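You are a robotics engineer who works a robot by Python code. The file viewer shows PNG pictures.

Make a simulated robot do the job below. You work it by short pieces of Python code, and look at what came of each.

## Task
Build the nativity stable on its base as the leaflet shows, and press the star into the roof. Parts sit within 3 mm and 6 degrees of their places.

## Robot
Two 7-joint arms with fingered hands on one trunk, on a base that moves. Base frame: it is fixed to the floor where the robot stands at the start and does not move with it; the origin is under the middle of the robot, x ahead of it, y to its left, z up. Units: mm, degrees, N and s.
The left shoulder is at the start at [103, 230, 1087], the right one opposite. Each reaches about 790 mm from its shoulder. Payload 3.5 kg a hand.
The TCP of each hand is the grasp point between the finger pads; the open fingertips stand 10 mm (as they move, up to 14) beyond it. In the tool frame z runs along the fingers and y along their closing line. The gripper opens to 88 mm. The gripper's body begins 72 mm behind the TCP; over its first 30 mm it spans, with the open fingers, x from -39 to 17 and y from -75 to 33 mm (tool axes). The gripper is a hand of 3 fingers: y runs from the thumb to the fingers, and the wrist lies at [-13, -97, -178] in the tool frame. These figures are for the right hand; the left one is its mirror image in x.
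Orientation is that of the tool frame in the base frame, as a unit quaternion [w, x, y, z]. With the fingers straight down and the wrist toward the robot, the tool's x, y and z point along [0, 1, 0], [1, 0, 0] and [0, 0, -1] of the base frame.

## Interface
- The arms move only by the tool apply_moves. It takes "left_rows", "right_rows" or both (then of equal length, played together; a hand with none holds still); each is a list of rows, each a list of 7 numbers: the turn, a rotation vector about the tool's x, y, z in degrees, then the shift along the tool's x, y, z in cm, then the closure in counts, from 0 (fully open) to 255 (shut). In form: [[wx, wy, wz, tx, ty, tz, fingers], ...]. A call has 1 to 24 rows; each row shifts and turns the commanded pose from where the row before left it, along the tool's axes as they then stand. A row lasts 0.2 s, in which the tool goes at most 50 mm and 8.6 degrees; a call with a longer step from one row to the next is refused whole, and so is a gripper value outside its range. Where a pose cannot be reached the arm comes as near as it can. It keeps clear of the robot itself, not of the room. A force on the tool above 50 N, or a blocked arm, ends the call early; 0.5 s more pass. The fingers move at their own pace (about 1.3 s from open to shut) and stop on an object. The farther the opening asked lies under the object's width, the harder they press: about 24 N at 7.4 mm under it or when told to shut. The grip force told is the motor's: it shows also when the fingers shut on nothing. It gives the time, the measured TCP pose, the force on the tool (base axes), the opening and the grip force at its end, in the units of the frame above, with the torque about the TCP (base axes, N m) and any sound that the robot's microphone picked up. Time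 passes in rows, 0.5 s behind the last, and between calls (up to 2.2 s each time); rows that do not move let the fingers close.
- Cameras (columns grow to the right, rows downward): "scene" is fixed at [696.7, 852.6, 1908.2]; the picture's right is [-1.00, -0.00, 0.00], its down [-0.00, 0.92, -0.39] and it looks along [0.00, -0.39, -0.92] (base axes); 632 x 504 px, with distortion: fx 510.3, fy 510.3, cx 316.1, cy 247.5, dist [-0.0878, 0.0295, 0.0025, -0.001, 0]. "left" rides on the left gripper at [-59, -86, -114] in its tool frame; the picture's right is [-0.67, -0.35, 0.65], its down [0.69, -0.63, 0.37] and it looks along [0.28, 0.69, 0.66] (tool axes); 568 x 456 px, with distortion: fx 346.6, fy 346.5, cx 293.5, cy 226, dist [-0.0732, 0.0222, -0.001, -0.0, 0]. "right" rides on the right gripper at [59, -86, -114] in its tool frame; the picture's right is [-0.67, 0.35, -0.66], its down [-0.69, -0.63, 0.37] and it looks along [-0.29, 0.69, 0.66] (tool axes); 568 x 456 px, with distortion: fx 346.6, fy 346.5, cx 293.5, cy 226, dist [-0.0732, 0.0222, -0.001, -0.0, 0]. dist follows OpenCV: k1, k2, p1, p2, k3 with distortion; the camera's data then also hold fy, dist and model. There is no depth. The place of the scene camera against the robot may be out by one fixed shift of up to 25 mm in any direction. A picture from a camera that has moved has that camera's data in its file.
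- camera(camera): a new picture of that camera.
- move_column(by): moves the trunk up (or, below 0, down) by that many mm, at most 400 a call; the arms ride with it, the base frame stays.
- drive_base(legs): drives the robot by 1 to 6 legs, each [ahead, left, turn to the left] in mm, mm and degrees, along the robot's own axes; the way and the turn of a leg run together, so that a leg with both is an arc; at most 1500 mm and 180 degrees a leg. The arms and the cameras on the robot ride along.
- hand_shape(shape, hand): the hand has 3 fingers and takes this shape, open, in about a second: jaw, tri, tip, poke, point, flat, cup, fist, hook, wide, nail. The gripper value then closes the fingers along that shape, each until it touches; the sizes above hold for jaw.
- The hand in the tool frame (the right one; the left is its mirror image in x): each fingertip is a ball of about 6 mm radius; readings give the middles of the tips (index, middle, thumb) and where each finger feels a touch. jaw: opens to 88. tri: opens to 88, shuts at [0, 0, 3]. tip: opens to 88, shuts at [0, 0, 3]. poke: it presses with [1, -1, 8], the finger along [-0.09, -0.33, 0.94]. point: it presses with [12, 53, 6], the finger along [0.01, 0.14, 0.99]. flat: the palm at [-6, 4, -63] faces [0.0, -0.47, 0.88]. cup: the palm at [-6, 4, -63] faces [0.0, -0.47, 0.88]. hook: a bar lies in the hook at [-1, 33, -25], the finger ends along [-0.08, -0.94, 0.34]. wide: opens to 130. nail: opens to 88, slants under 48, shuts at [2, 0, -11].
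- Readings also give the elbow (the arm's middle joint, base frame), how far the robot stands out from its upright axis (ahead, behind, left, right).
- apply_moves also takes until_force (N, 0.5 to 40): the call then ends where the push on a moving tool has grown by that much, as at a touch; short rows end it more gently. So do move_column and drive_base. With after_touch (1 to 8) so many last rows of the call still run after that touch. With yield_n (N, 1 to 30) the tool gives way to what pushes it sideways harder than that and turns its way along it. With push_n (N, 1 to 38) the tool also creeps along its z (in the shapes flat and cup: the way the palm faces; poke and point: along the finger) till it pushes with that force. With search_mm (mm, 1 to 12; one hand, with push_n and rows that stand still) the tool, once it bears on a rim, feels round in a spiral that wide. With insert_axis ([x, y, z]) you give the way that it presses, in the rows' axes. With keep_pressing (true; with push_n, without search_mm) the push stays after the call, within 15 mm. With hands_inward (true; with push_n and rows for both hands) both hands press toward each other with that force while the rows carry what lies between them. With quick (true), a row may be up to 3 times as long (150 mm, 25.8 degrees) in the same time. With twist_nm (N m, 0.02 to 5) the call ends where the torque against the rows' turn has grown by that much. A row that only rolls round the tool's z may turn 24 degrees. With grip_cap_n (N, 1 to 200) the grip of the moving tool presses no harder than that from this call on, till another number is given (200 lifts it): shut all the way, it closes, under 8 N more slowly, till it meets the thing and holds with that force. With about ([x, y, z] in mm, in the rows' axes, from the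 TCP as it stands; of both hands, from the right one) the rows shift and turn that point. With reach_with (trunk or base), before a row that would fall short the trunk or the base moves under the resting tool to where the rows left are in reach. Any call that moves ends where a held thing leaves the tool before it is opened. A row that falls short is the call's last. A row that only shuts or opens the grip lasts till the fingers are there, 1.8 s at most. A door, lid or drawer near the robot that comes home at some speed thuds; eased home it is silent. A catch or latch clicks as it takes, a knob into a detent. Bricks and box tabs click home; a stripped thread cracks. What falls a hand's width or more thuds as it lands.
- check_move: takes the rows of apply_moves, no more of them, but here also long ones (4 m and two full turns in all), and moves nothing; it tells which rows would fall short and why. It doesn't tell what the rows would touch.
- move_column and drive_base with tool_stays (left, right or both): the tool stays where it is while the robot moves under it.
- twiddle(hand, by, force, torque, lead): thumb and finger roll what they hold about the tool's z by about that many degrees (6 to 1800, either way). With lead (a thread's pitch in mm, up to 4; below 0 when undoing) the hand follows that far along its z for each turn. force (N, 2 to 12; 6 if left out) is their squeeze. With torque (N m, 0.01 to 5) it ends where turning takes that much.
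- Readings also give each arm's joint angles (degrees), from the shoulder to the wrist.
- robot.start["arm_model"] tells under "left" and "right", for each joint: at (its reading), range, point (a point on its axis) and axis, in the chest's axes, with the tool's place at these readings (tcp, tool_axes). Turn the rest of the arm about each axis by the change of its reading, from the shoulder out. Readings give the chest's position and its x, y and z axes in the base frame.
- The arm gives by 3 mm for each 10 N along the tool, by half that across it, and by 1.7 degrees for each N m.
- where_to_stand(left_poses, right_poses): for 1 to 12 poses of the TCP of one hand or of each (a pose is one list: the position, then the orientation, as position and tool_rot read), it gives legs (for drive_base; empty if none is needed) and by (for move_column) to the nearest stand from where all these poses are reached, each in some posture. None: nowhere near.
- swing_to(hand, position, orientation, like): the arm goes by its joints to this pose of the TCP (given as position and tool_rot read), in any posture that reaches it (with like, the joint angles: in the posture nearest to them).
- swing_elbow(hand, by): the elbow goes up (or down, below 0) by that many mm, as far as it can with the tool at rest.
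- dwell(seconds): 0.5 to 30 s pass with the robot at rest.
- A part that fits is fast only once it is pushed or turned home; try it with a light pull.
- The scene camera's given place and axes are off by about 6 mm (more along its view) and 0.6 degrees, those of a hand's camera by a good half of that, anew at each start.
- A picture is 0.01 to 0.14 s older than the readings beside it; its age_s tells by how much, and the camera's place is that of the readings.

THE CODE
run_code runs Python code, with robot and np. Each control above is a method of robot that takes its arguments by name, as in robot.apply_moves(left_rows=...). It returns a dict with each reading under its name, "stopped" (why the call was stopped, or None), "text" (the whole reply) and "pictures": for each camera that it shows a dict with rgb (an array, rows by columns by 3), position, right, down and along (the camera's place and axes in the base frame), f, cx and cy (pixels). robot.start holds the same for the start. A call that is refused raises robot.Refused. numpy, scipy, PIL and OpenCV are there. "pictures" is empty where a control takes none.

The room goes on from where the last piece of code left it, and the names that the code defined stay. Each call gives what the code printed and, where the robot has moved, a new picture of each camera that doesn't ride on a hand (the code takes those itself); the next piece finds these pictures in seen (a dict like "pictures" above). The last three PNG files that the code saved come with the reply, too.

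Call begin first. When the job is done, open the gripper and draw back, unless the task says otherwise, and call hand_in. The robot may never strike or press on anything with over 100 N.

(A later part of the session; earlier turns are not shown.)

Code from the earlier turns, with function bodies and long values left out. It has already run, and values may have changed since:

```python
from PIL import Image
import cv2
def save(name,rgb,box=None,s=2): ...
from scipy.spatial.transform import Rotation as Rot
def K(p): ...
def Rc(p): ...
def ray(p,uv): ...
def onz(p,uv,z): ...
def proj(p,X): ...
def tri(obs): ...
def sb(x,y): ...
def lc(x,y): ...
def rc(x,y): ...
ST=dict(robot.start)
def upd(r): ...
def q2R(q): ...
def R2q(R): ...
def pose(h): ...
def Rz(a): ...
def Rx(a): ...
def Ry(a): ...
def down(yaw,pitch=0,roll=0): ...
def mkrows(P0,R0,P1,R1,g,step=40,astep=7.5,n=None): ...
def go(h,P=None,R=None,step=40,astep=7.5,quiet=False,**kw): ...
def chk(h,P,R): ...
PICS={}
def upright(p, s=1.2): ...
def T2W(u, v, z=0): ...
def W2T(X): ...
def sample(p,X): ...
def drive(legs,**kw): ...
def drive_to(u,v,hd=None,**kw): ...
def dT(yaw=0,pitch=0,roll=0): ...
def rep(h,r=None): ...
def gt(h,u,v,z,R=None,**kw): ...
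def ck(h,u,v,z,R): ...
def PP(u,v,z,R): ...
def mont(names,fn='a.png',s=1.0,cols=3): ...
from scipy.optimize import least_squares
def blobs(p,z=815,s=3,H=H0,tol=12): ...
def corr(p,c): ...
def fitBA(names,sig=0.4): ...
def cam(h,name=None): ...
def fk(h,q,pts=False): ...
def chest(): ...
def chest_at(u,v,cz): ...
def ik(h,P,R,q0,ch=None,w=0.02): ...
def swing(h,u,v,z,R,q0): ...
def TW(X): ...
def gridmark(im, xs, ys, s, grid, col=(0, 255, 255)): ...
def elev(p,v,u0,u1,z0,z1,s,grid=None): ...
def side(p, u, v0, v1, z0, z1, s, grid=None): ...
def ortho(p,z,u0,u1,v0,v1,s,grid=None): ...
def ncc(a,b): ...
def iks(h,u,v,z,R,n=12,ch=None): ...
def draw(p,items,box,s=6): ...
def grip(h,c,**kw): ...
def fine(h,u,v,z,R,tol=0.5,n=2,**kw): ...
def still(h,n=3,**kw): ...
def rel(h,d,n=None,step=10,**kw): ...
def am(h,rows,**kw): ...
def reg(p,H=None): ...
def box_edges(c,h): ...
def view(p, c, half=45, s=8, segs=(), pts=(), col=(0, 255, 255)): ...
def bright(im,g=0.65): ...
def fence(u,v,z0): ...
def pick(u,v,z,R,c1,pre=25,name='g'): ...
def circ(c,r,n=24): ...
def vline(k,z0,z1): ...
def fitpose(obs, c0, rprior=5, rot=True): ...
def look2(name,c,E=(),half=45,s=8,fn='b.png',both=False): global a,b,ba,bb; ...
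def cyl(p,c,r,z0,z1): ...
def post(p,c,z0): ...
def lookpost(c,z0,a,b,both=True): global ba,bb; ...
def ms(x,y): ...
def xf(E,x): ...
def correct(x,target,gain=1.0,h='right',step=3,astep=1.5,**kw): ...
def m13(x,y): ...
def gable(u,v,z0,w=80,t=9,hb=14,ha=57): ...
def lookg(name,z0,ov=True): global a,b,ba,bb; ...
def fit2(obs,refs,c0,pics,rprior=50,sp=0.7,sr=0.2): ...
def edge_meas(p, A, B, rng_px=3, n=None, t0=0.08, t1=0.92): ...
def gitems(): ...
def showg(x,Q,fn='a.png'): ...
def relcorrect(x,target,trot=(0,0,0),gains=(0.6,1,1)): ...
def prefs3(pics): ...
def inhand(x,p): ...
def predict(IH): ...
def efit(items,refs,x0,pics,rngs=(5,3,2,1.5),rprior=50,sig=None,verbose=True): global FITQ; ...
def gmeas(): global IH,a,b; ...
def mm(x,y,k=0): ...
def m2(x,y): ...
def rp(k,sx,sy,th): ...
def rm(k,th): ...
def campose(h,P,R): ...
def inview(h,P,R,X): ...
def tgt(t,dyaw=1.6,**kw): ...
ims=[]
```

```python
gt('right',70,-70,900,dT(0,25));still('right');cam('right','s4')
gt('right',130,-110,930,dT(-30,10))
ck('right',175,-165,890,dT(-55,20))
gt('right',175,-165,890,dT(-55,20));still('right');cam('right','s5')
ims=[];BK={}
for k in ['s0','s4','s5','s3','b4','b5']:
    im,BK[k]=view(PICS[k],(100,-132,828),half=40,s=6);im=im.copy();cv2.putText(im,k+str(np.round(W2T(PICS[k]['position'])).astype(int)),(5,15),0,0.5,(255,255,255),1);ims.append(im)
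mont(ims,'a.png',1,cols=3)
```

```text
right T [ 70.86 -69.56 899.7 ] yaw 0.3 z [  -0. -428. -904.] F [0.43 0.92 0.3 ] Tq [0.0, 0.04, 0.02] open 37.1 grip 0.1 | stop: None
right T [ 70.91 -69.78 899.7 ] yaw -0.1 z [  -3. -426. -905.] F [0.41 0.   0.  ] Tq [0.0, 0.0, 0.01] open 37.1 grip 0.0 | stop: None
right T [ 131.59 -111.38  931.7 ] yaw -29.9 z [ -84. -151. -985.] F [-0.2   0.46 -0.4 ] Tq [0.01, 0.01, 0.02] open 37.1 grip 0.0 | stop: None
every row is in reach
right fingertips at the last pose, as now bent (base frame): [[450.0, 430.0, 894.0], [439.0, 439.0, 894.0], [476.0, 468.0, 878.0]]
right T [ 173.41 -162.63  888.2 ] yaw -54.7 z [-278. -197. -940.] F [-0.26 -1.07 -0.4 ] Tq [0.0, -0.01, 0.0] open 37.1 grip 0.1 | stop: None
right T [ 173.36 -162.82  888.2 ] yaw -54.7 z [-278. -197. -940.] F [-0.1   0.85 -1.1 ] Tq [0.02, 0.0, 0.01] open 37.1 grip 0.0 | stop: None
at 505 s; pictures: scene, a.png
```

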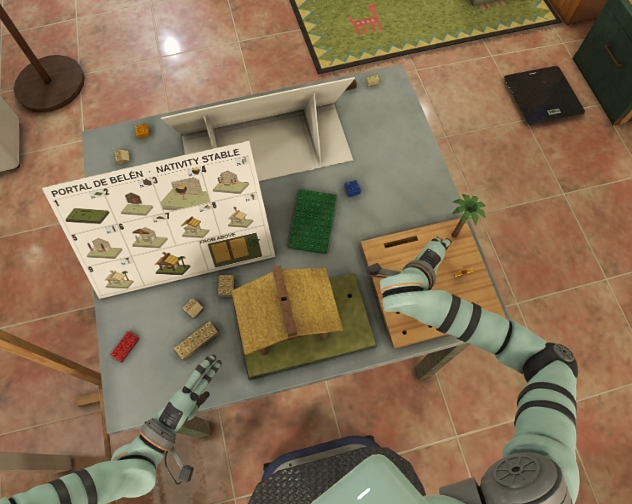

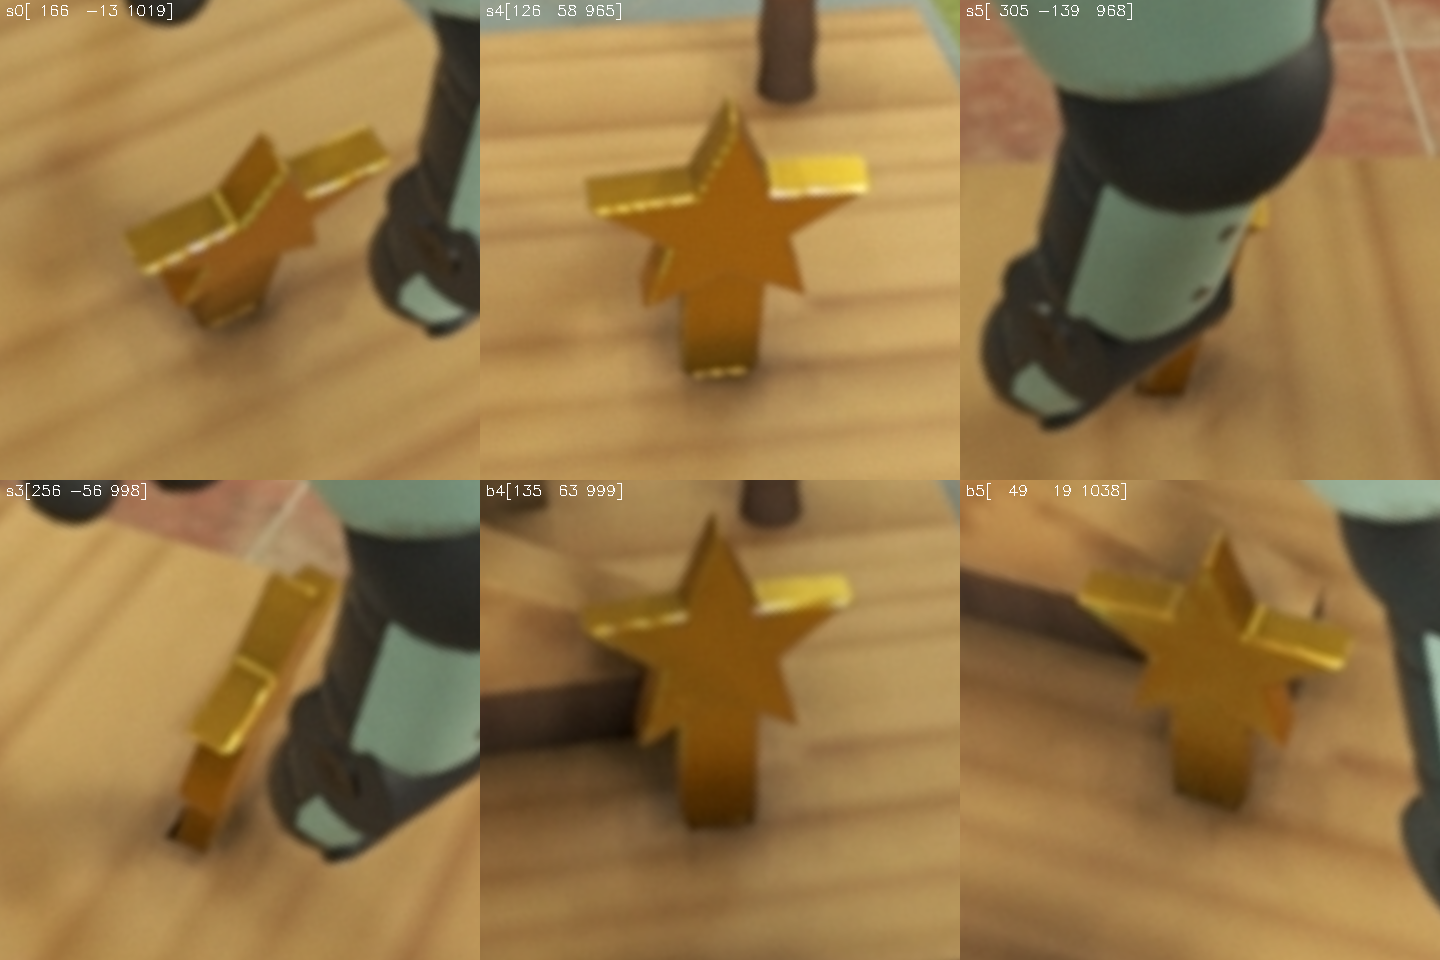

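```python
def starpts(m):
    Ro,Ri,t,w,L=m;c=lambda a:np.cos(np.radians(a));s=lambda a:np.sin(np.radians(a))
    d={'T':(0,Ro),'LA':(Ro*c(18),Ro*s(18)),'RA':(-Ro*c(18),Ro*s(18)),'LL':(Ro*c(54),-Ro*s(54)),'RL':(-Ro*c(54),-Ro*s(54)),'IL':(Ri*c(54),Ri*s(54)),'IR':(-Ri*c(54),Ri*s(54)),'JL':(Ri*c(18),-Ri*s(18)),'JR':(-Ri*c(18),-Ri*s(18)),'SL':(w,-L),'SR':(-w,-L)}
    o={}
    for k,(a,b) in d.items(): o[k+'f']=np.array([a,t/2,b]);o[k+'b']=np.array([a,-t/2,b])
    return o
OB={'s0':dict(LAf=(145,273),LAb=(124,238),RAf=(390,160),RAb=(370,126),Tf=(286,166),Tb=(263,131),LLf=(187,306),RLf=(317,244),ILf=(239,226),ILb=(219,193),SLf=(208,328),SRf=(260,307)),
's4':dict(LAf=(112,214),LAb=(106,181),RAf=(389,190),RAb=(384,156),Tb=(249,94),LLf=(166,308),RLf=(325,295),ILf=(218,201),SLf=(207,378),SRf=(277,374)),
's3':dict(LAf=(229,274),LAb=(190,250),Tf=(318,114),Tb=(277,90),ILf=(274,200),ILb=(238,176),LLf=(215,333),LLb=(179,314),SLf=(206,375)),
'b4':dict(LAf=(113,156),LAb=(102,127),RAf=(375,119),RAb=(364,95),Tb=(232,29),LLf=(165,268),RLf=(319,245),SLf=(205,350),SRf=(273,346)),
'b5':dict(LAf=(119,119),LAb=(134,90),RAf=(384,190),RAb=(393,159),Tb=(262,48),LLf=(174,224),RLf=(324,267),SLf=(215,313),SRf=(280,331))}
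def f(x):
    M=starpts(x[12:17]);out=[]
    for i,(k,o) in enumerate(OB.items()):
        xx=x[:6] if k[0]=='s' else x[6:12];R=Rot.from_rotvec(xx[3:],degrees=True).as_matrix()
        for n,px in o.items(): out.append(proj(PICS[k],T2W(*(xx[:3]+R@M[n])))[0]-BK[k](*px)+x[17+2*i:19+2*i])
    return np.r_[np.concatenate(out),x[17:]/2]
s=least_squares(f,np.r_[100,-130,832,-15,0,0,100,-140,833,0,0,0,25,10,8,7,34,np.zeros(10)])
print(s.x[:6],s.x[6:12],s.x[12:17],s.x[17:],np.sqrt(np.mean(s.fun**2)))
XS=s.x[:6].copy();MS=s.x[12:17].copy()
```

```text
[  98.93 -129.02  836.67  -14.66    0.16    0.72] [  99.19 -139.75  838.72   -0.84   -0.24    0.55] [23.22  9.71  6.81  6.12 41.44] [ 1.07 -0.45 -1.69  1.05  0.78 -0.4   0.66  0.08 -0.18 -1.05] 0.5004580998335358
at 505 s; pictures: none, as the robot has not moved
```

```python
def f2(x):
    r=f(x);return np.r_[r,x[17:]/0.6]
s=least_squares(f2,s.x);print(s.x[:6],s.x[6:12],s.x[12:17],s.x[17:],np.sqrt(np.mean(s.fun**2)))
XS=s.x[:6].copy();MS=s.x[12:17].copy()
ax=Rot.from_rotvec(XS[3:],degrees=True).apply([0,0,1.]);print(ax)
RS=dT(0.5,14.7)
gp=XS[:3]+ax*3+[1.5,0,0]
gt('right',150,-120,925,dT(-25,15))
fine('right',*(gp+ax*45),RS)
r=gt('right',*(gp+ax*20),RS,step=6,until_force=3)
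still('right');p=cam('right','s6')
save('a.png',p['rgb'],(100,130,420,430),3)
print(ST['right_fingertips'],gp)
```

```text
[  98.64 -129.35  836.18  -14.55    0.07    0.71] [  99.31 -138.47  840.19   -1.21   -0.28    0.6 ] [23.18  9.78  6.83  6.1  41.45] [ 0.77 -0.44 -1.34  0.45  0.73 -0.17  0.17  0.22  0.02 -0.33] 0.5866693738382536
[-0.    0.25  0.97]
right T [ 150.61 -121.13  925.4 ] yaw -25.5 z [-114. -235. -965.] F [ 0.24 -0.27 -0.7 ] Tq [0.02, -0.02, -0.02] open 37.1 grip 0.0 | stop: None
right T [  99.98 -117.57  880.1 ] yaw 0.5 z [   1. -250. -968.] F [0.63 0.46 0.  ] Tq [0.05, -0.01, 0.05] open 37.1 grip 0.0 | stop: None
right T [ 100.36 -123.94  860.3 ] yaw 0.4 z [   8. -256. -967.] F [ 0.19 -0.05 -0.5 ] Tq [-0.02, 0.01, -0.01] open 37.1 grip 0.1 | stop: None
right T [ 100.31 -123.73  860.7 ] yaw 0.4 z [   8. -256. -967.] F [-0.17  0.15 -0.1 ] Tq [-0.03, 0.02, 0.01] open 37.1 grip 0.0 | stop: None
[[5.5, 23.8, 3.2], [-8.9, 24.4, 2.6], [0.3, -25.1, 2.4]] [ 100.14 -128.59  839.08]
at 512 s; pictures: scene, a.png
```

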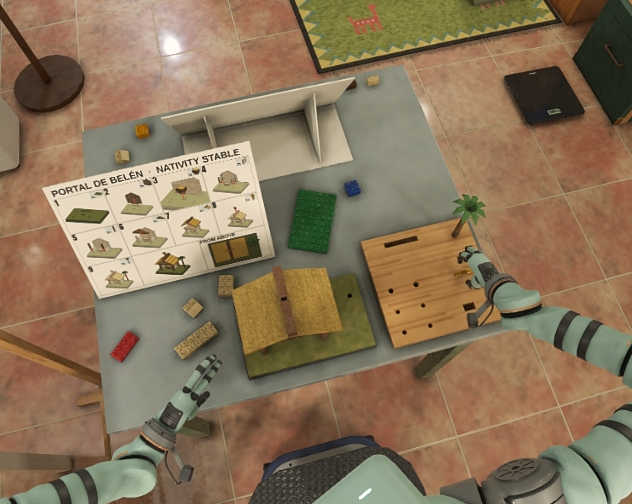

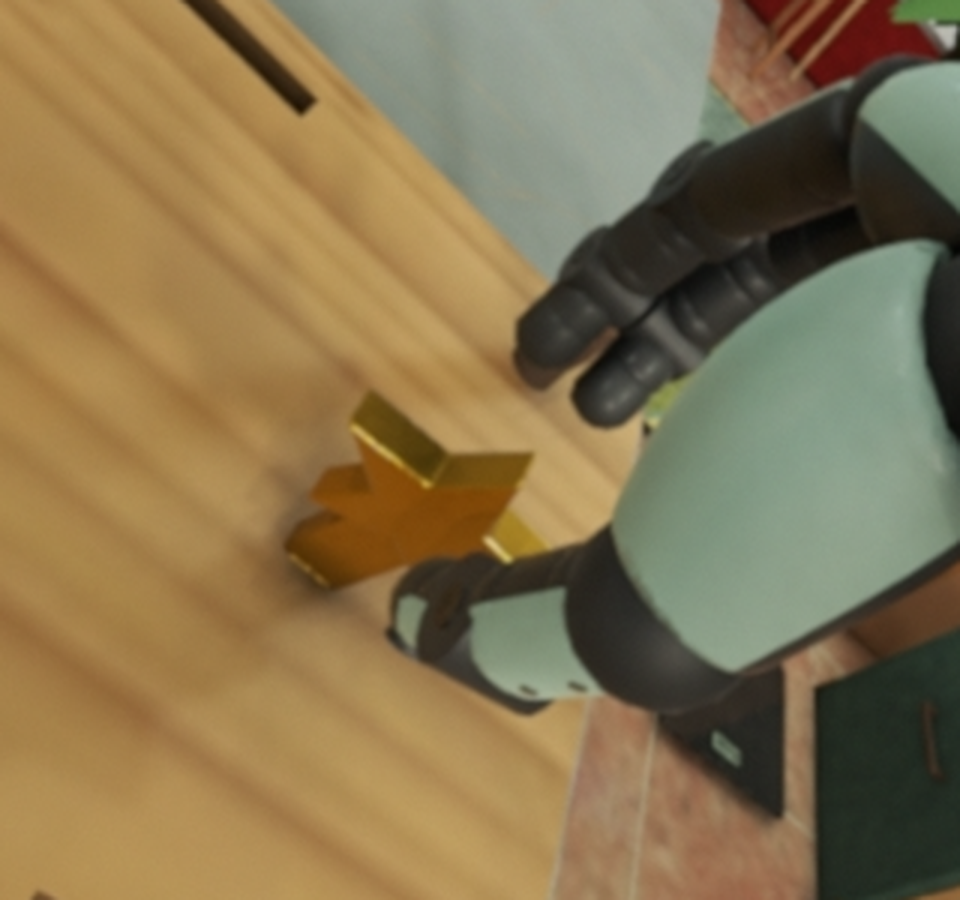

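```python
def starsegs(x,m):
    M=starpts(m);R=Rot.from_rotvec(x[3:],degrees=True).as_matrix();P={k:x[:3]+R@v for k,v in M.items()}
    ch=['LL','JL','LA','IL','T','IR','RA','JR','RL'];sg=[]
    for a,b in zip(ch,ch[1:]): sg.append((P[a+'f'],P[b+'f']))
    for a in ['LA','T','RA','IL','LL','SL']: sg.append((P[a+'f'],P[a+'b']))
    sg+= [(P['SLf'],P['SRf']),(P['LAb'],P['ILb']),(P['Tb'],P['ILb'])]
    return sg
im,BK['s6']=view(PICS['s6'],(100,-132,828),half=40,s=10)
im2,_=view(PICS['s6'],(100,-132,828),half=40,s=10,segs=starsegs(XS,MS))
mont([im,im2],'a.png',1,cols=2)
```

```text
at 512 s; pictures: a.png
```

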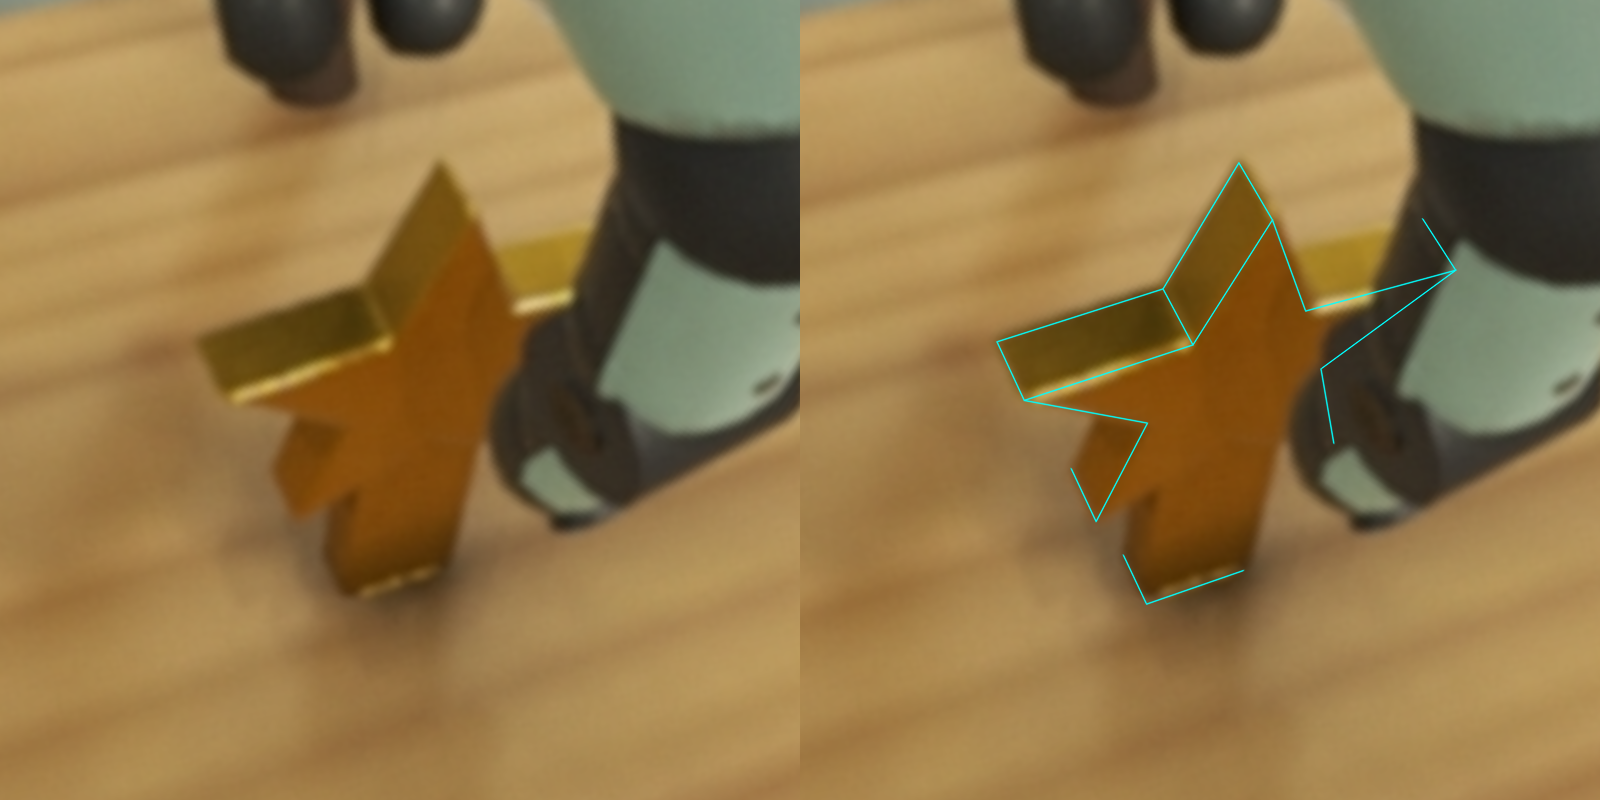

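```python
gp=XS[:3]+ax*2+[1.5,0,0]
r=gt('right',*gp,RS,step=4,until_force=3)
if not r['stopped']:
    fine('right',*gp,RS)
    cam('right','s7')
    grip('right',205);grip('right',228);grip('right',255);r=still('right');print(r.get('right_touch'),r['right_mean force'],r['right_fingertips'])
    cam('right','s8')
    mont([view(PICS[k],(100,-132,828),half=40,s=10,segs=starsegs(XS,MS))[0] for k in ['s7','s8']],'a.png',1,cols=2)
```

```text
right T [  99.94 -130.23  838.2 ] yaw 0.5 z [  -2. -252. -968.] F [-0.05 -0.61  0.8 ] Tq [-0.03, -0.05, 0.01] open 37.1 grip 0.1 | stop: None
right T [ 100.88 -129.33  838.2 ] yaw 0.5 z [   0. -254. -967.] F [ 0.95 -1.16  0.2 ] Tq [-0.01, 0.0, -0.01] open 37.1 grip 0.0 | stop: None
right T [ 101.03 -129.16  838.1 ] yaw 0.5 z [   0. -254. -967.] F [ 0.68 -0.58 -0.8 ] Tq [-0.01, -0.03, -0.02] open 17.6 grip 0.0 | stop: None
right T [ 101.   -129.25  838.1 ] yaw 0.5 z [   0. -254. -967.] F [-0.15  0.24 -0.3 ] Tq [-0.01, -0.02, 0.01] open 10.2 grip 9.9 | stop: None
right T [ 101.15 -129.5   838.2 ] yaw 0.6 z [   2. -254. -967.] F [ 0.15 -1.07  0.7 ] Tq [-0.01, -0.02, 0.06] open 8.2 grip 24.2 | stop: None
right T [ 101.03 -129.16  838.1 ] yaw 0.5 z [   0. -254. -967.] F [-1.14  0.8  -0.4 ] Tq [-0.05, -0.03, 0.02] open 7.0 grip 24.1 | stop: None
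[[5.2, 6.2, 1.7], [-9.8, 6.4, 2.5], [1.1, -1.9, 0.9]] [0.28, -0.35, 0.12] [[5.2, 9.7, 3.0], [-9.2, 8.7, 3.1], [0.6, -5.6, 1.4]]
at 519 s; pictures: scene, a.png
```

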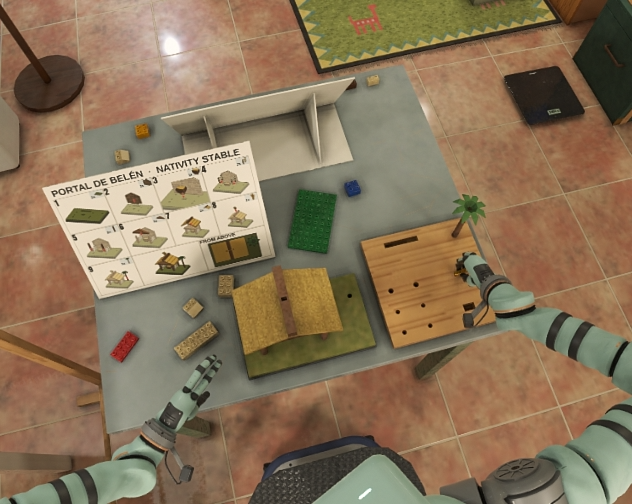

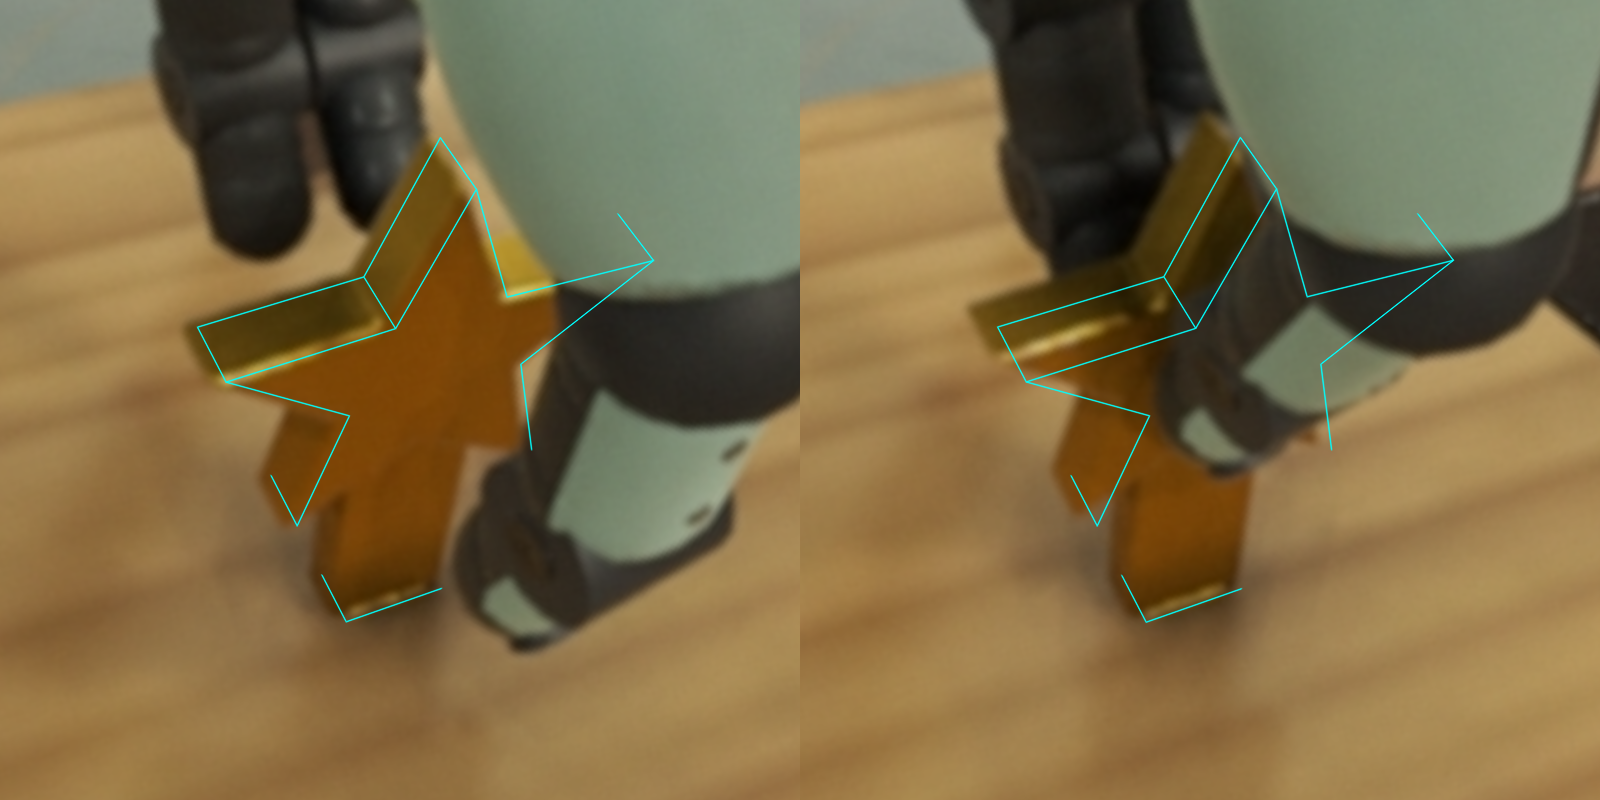

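```python
r=rel('right',ax*25,step=2.5,until_force=6)
if not r['stopped']:
    cam('right','s9')
    r=gt('right',120,-100,920,dT(0),step=15)
    r=still('right');print(r.get('right_touch'),r['right_fingertips'])
    cam('right','s10')
    mont([view(PICS[k],W2T(PICS[k]['tcp'])+[0,0,-15],half=40,s=10)[0] for k in ['s9','s10']],'a.png',1,cols=2)
```

```text
right T [  99.8  -122.47  861.6 ] yaw 0.5 z [   0. -254. -967.] F [ 0.12  0.07 -0.2 ] Tq [-0.02, 0.0, 0.0] open 7.0 grip 23.6 | stop: None
right T [ 121.09 -100.13  920.7 ] yaw 0.2 z [    2.    -4. -1000.] F [ 0.73 -0.39 -0.3 ] Tq [0.02, -0.03, -0.02] open 7.0 grip 23.9 | stop: None
right T [ 121.09 -100.13  921.2 ] yaw 0.3 z [    2.    -4. -1000.] F [ 0.17 -0.56 -0.5 ] Tq [-0.01, 0.02, -0.01] open 7.0 grip 24.4 | stop: None
[[3.2, 6.2, 2.0], [-9.3, 5.6, 2.0], [-0.4, -1.5, 1.6]] [[2.8, 9.1, 2.8], [-9.2, 8.7, 3.1], [-0.7, -4.5, 1.0]]
at 524 s; pictures: scene, a.png
```

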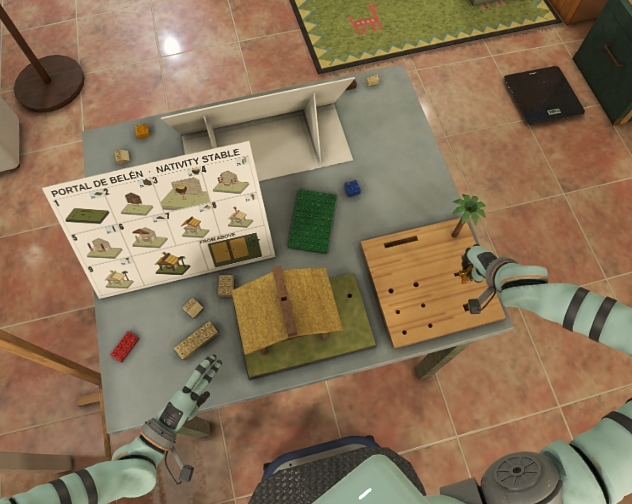

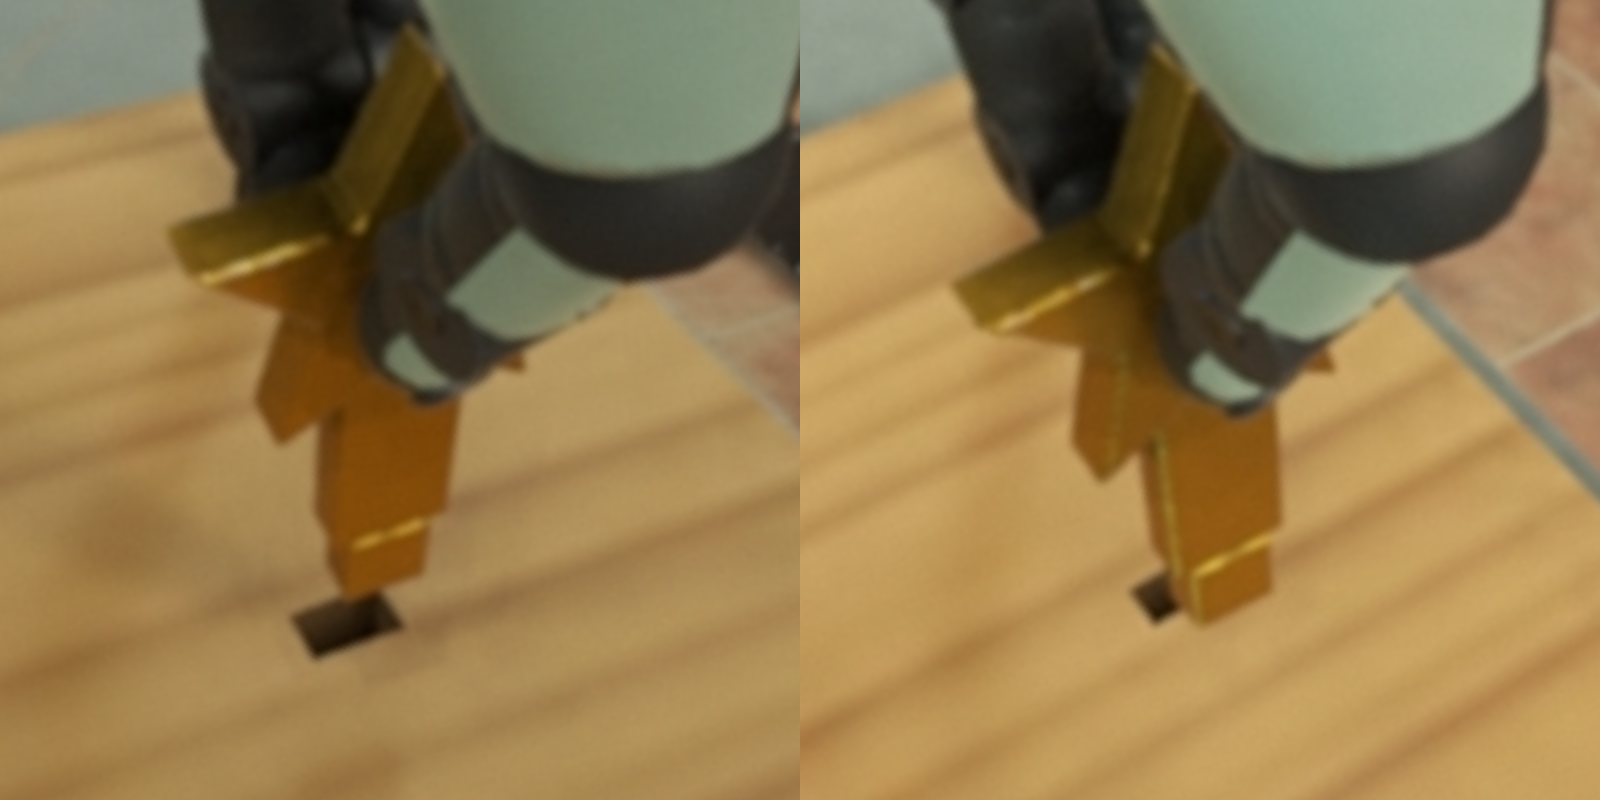

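```python
r=still('right',5);print(r.get('right_touch'),r['right_fingertips'])
cam('right','s11')
def crop(k,box=(170,220,330,380),s=4):
    im=Image.fromarray(PICS[k]['rgb']).crop(box);return np.array(im.resize((im.width*s,im.height*s),Image.LANCZOS))
mont([crop(k) for k in ['s8','s9','s10','s11']],'a.png',1,cols=2)
```

```text
right T [ 121.19 -100.15  921.2 ] yaw 0.3 z [    2.    -4. -1000.] F [-0.39  0.51  0.9 ] Tq [-0.03, 0.02, 0.0] open 7.0 grip 23.9 | stop: None
[[3.0, 5.6, 1.9], [-9.3, 5.4, 1.8], [-1.0, -1.8, 1.5]] [[2.8, 9.1, 2.8], [-9.2, 8.7, 3.1], [-0.7, -4.5, 1.0]]
at 525 s; pictures: scene, a.png
```

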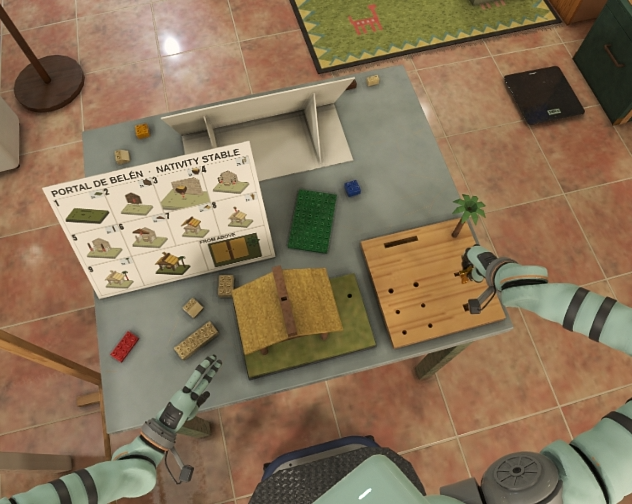

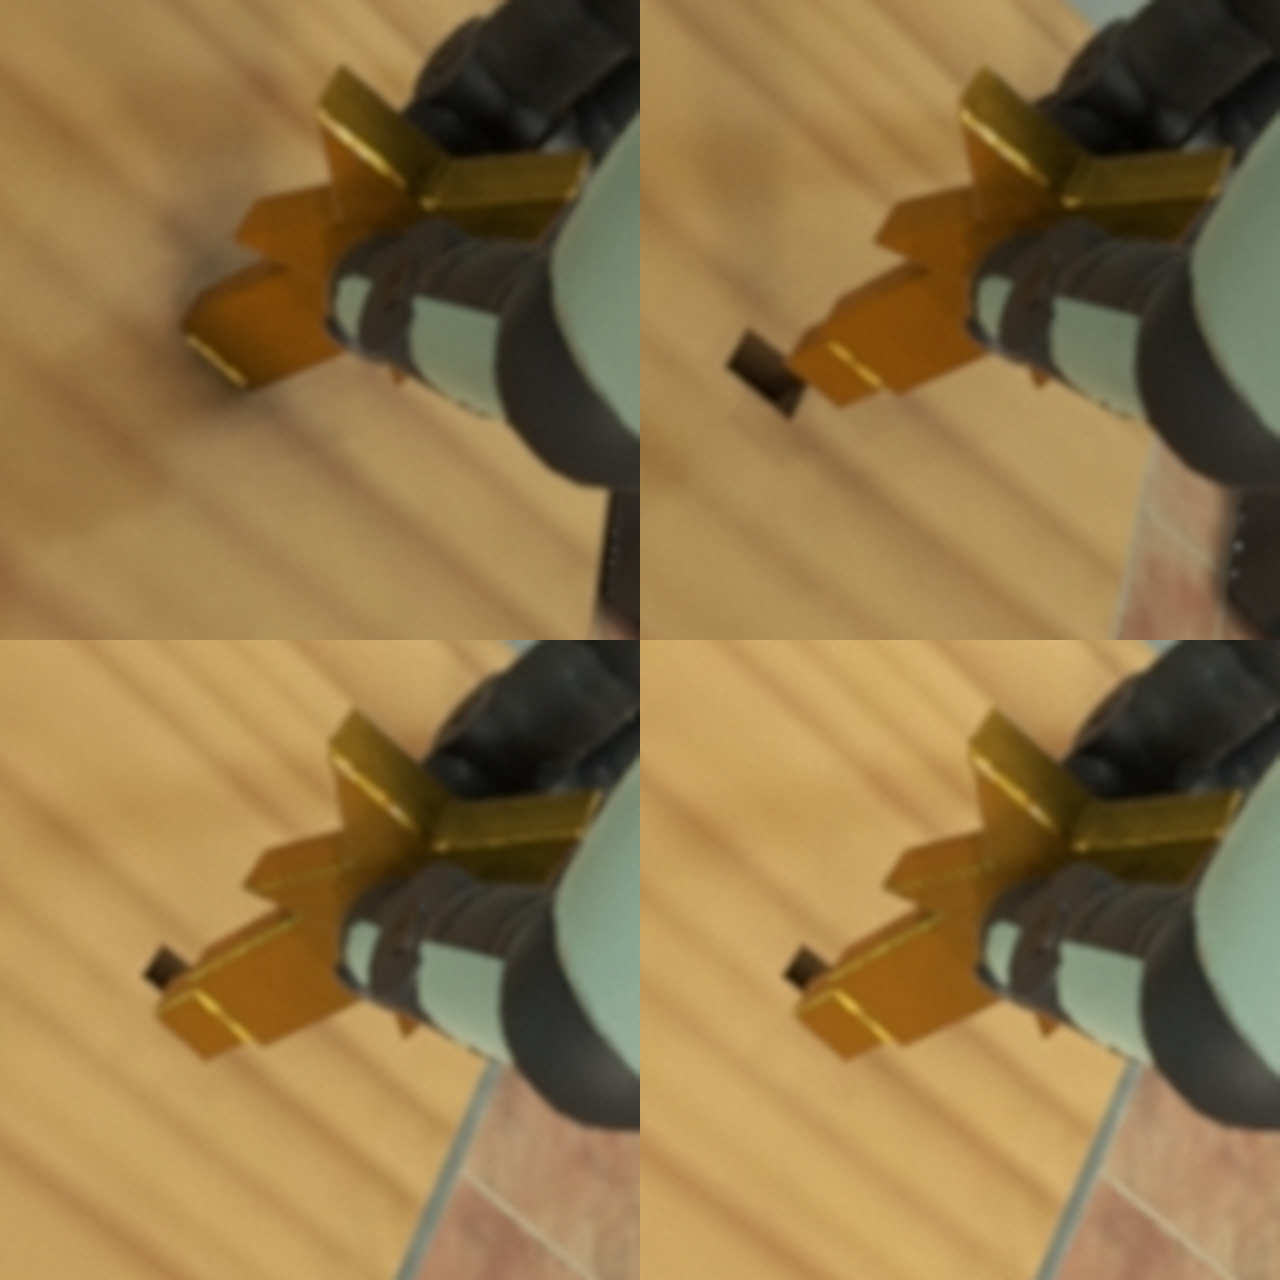

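```python
gt('right',170,-90,1075,dT(0),step=30)
gt('right',499,-120,1075,dT(0),step=30)
r=still('right');print(r.get('right_touch'),r['right_fingertips'])
q0=np.array(ST['left_joint angles']);res=[]
for C in [(760,-122,1030),(790,-122,1030),(760,-80,1030),(790,-122,1000),(740,-40,1040)]:
  for yaw in range(-105,-29,15):
    for pitch in range(10,71,15):
      for roll in (-25,0,25):
        R=dT(yaw,pitch,roll);P=T2W(*C)-R@np.array([-59,-86,-114.])
        px=np.array([inview('left',P,R,X) for X in [(499,-122,975),(499,-122,1060)]])
        if px[:,0].min()<40 or px[:,0].max()>528 or px[:,1].min()<30 or px[:,1].max()>426: continue
        if np.any((px[:,0]<320)&(px[:,1]>130)): continue
        q,e,m=ik('left',P,R,q0)
        if e<1: res.append((round(m),C,yaw,pitch,roll,np.round(W2T(P)),np.round(q)))
for r_ in sorted(res,key=lambda r:-r[0])[:25]: print(r_)
print(q0)
```

```text
right T [ 168.41  -90.41 1073.6 ] yaw -0.1 z [    2.     4. -1000.] F [ 0.   0.  -0.8] Tq [0.0, -0.05, 0.02] open 7.0 grip 23.5 | stop: None
right T [ 499.69 -119.25 1075.2 ] yaw -0.1 z [    4.    -2. -1000.] F [-0.24 -0.15 -0.8 ] Tq [-0.01, 0.0, 0.02] open 7.0 grip 24.2 | stop: None
right T [ 500.2 -120.1 1074.4] yaw -0.1 z [    4.    -0. -1000.] F [-0.44  0.31 -0.5 ] Tq [0.02, 0.01, -0.01] open 7.0 grip 24.2 | stop: None
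[[3.4, 5.6, 1.5], [-9.9, 6.0, 2.3], [-1.2, -2.3, 0.8]] [[2.6, 9.3, 2.1], [-9.2, 8.7, 3.1], [-0.7, -4.5, 1.0]]
(70, (760, -122, 1030), -90, 40, 0, array([ 621., -181.,  998.]), array([ 72.,  57., -77.,  73., -25.,  68.,  59.]))
(69, (760, -122, 1030), -90, 55, 0, array([ 617., -181., 1035.]), array([ 67.,  56., -71.,  71., -17.,  75.,  51.]))
(69, (790, -122, 1030), -105, 55, 25, array([ 654., -191., 1055.]), array([ 66.,  62., -72.,  75., -10.,  74.,  35.]))
(69, (790, -122, 1030), -90, 40, 0, array([ 651., -181.,  998.]), array([ 68.,  59., -72.,  71., -31.,  73.,  59.]))
(69, (790, -122, 1000), -105, 55, 25, array([ 654., -191., 1025.]), array([ 63.,  59., -69.,  71., -13.,  75.,  33.]))
(68, (760, -122, 1030), -60, 40, -25, array([ 634., -201.,  987.]), array([ 64.,  56., -70.,  70., -23.,  61.,  80.]))
(68, (790, -122, 1000), -105, 40, 25, array([ 651., -190.,  995.]), array([ 63.,  60., -67.,  76., -28.,  66.,  42.]))
(67, (790, -122, 1030), -90, 55, 0, array([ 647., -181., 1035.]), array([ 65.,  57., -69.,  69., -20.,  80.,  50.]))
(66, (790, -122, 1030), -105, 40, 25, array([ 651., -190., 1025.]), array([ 64.,  62., -64.,  78., -29.,  65.,  47.]))
(66, (790, -122, 1030), -60, 40, -25, array([ 664., -201.,  987.]), array([ 64.,  58., -70.,  68., -24.,  66.,  77.]))
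(66, (790, -122, 1000), -90, 40, 0, array([ 651., -181.,  968.]), array([ 70.,  57., -81.,  68., -23.,  74.,  51.]))
(64, (760, -122, 1030), -105, 40, 25, array([ 621., -190., 1025.]), array([ 67.,  60., -68.,  80., -25.,  60.,  48.]))
(64, (760, -80, 1030), -75, 55, -25, array([ 612., -125., 1027.]), array([ 62.,  58., -70.,  80., -17.,  75.,  62.]))
(63, (760, -122, 1030), -75, 55, -25, array([ 612., -167., 1027.]), array([ 68.,  52., -76.,  65., -16.,  84.,  58.]))
(63, (790, -122, 1030), -105, 55, 0, array([ 637., -142., 1035.]), array([ 64.,  53., -64.,  65., -36.,  98.,  48.]))
(63, (790, -122, 1000), -105, 25, 25, array([ 656., -191.,  965.]), array([ 74.,  63., -84.,  80., -26.,  55.,  43.]))
(63, (790, -122, 1000), -90, 55, 0, array([ 647., -181., 1005.]), array([ 63.,  55., -69.,  65., -22.,  83.,  47.]))
(62, (760, -122, 1030), -105, 70, 0, array([ 613., -144., 1072.]), array([ 63.,  49., -63.,  64., -24., 100.,  44.]))
(62, (760, -122, 1030), -75, 70, -25, array([ 617., -166., 1067.]), array([ 66.,  51., -72.,  64., -10.,  93.,  47.]))
(62, (790, -122, 1030), -105, 25, 25, array([ 656., -191.,  995.]), array([ 74.,  65., -78.,  82., -32.,  56.,  50.]))
(62, (790, -122, 1030), -75, 40, -25, array([ 648., -166.,  987.]), array([ 64.,  53., -65.,  64., -39.,  84.,  73.]))
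(61, (790, -122, 1030), -75, 55, -25, array([ 642., -167., 1027.]), array([ 69.,  54., -78.,  63., -17.,  90.,  55.]))
(61, (760, -80, 1030), -90, 70, 0, array([ 623., -139., 1072.]), array([ 59.,  61., -66.,  83.,  -4.,  76.,  41.]))
(61, (790, -122, 1000), -60, 55, -25, array([ 659., -204.,  997.]), array([ 59.,  54., -66.,  63., -15.,  75.,  60.]))
(60, (790, -122, 1030), -75, 70, -25, array([ 647., -166., 1067.]), array([ 63.,  52., -66.,  62., -16.,  98.,  49.]))
[ 47.4  81.  -97.5 127.2  66.5  57.6 -43.8]
at 532 s; pictures: scene
```

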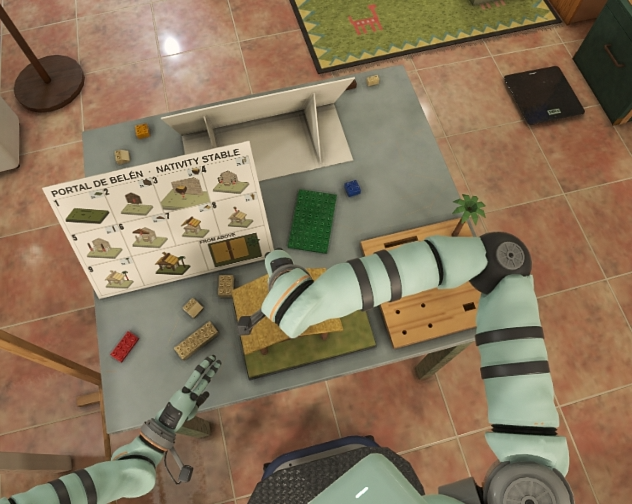

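```python
gt('left',690,-90,980,dT(-65,48))
ck('left',628,-181,1005,dT(-90,40))
gt('left',628,-181,1005,dT(-90,40));still('left')
fine('right',500.5,-121,1048,dT(0),step=8);still('right')
p=cam('left','t0l');q=cam('right','t0r')
print(W2T(p['position']),W2T(q['position']))
a,BK['t0l']=view(p,(499.8,-122,1015),half=55,s=7);b,BK['t0r']=view(q,(499.8,-122,1015),half=45,s=770/90)
mont([a,b[:770,:770]],'a.png',1,cols=2)
```

```text
left T [688.8  -91.47 980.1 ] yaw -65.2 z [-670. -311. -675.] F [ 0.34 -0.29 -0.2 ] Tq [-0.01, -0.02, 0.0] open 87.8 grip 0.0 | stop: None
every row is in reach
left fingertips at the last pose, as now bent (base frame): [[869.0, 538.0, 1037.0], [871.0, 524.0, 1036.0], [944.0, 552.0, 973.0]]
left T [ 627.41 -182.18 1004.5 ] yaw -89.8 z [-647.   -6. -762.] F [-0.1  -0.39 -0.4 ] Tq [-0.03, -0.01, -0.01] open 87.8 grip 0.0 | stop: None
left T [ 628.62 -180.63 1004.7 ] yaw -89.8 z [-647.   -6. -762.] F [ 0.56 -0.24  0.1 ] Tq [0.0, 0.01, 0.01] open 87.8 grip 0.1 | stop: None
right T [ 500.83 -120.87 1047.7 ] yaw 0.2 z [    0.     2. -1000.] F [ 0.   -0.82 -0.8 ] Tq [-0.02, -0.04, 0.02] open 6.6 grip 24.2 | stop: None
right T [ 501.05 -120.82 1047.7 ] yaw 0.2 z [    0.     2. -1000.] F [-0.48 -0.7   0.1 ] Tq [0.03, -0.02, 0.01] open 6.6 grip 24.6 | stop: None
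[ 761.96 -124.23 1037.1 ] [ 555.82  -35.26 1161.57]
at 540 s; pictures: scene, a.png
```

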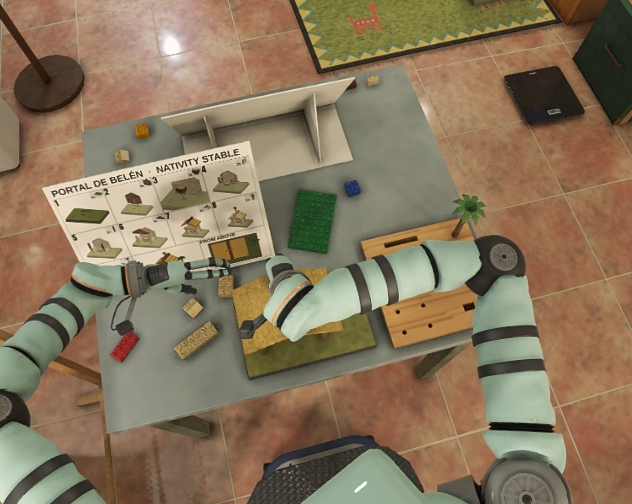

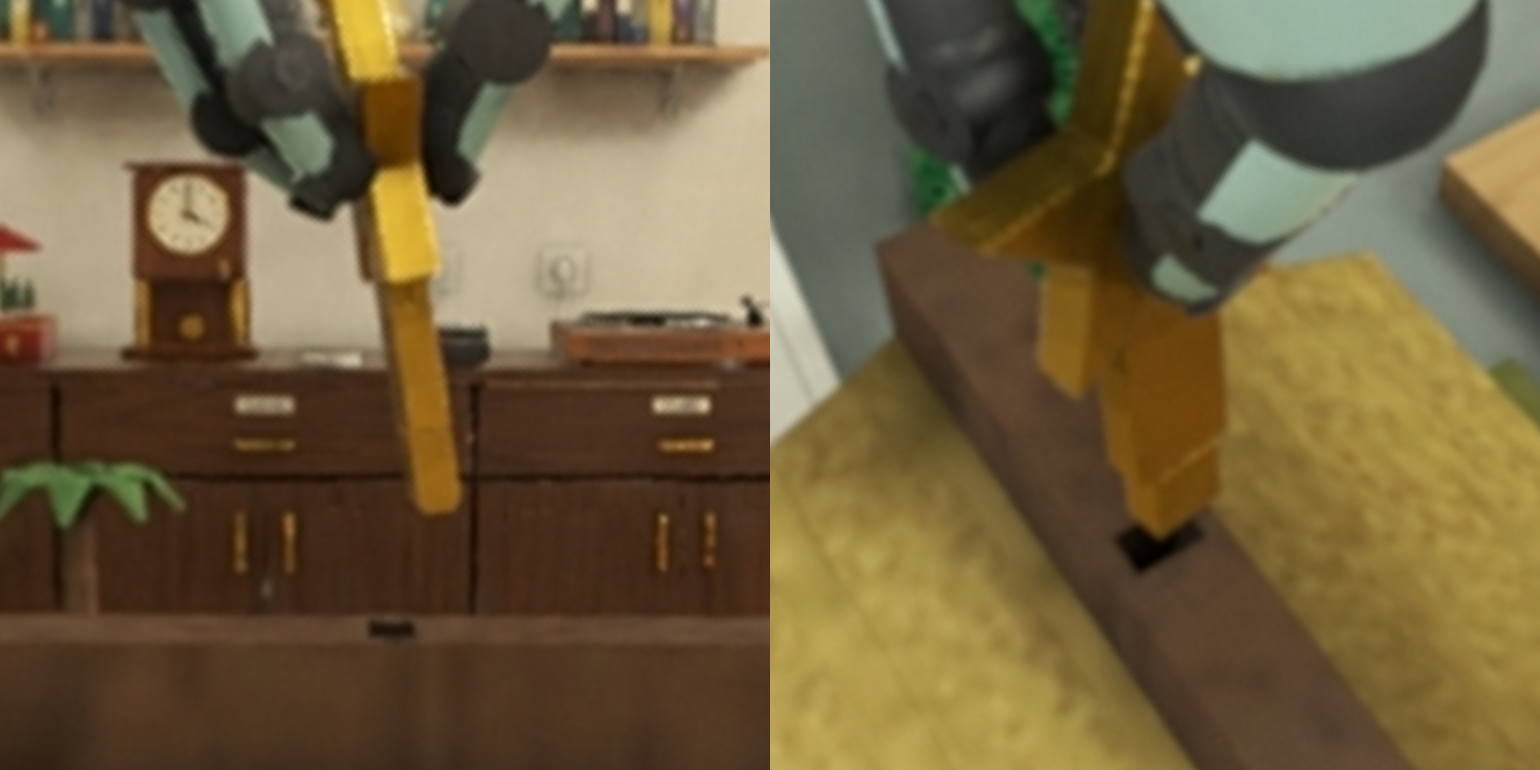

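```python
def tv(k,c,half,s,segs=(),g=1.0):
    im,BK[k]=view(PICS[k],c,half=half,s=s,segs=segs)
    im=(255*(im/255.)**g).astype(np.uint8)
    for t in range(0,im.shape[0],100):
        for w in range(0,im.shape[1],100): cv2.circle(im,(w,t),1,(0,255,0),-1)
    return im
save('a.png',tv('t0l',(499.8,-122,1025),50,10,g=0.75),None,1)
save('b.png',tv('t0r',(499.8,-122,1028),41.67,12,g=0.75),None,1)
```

```text
at 540 s; pictures: a.png, b.png
```

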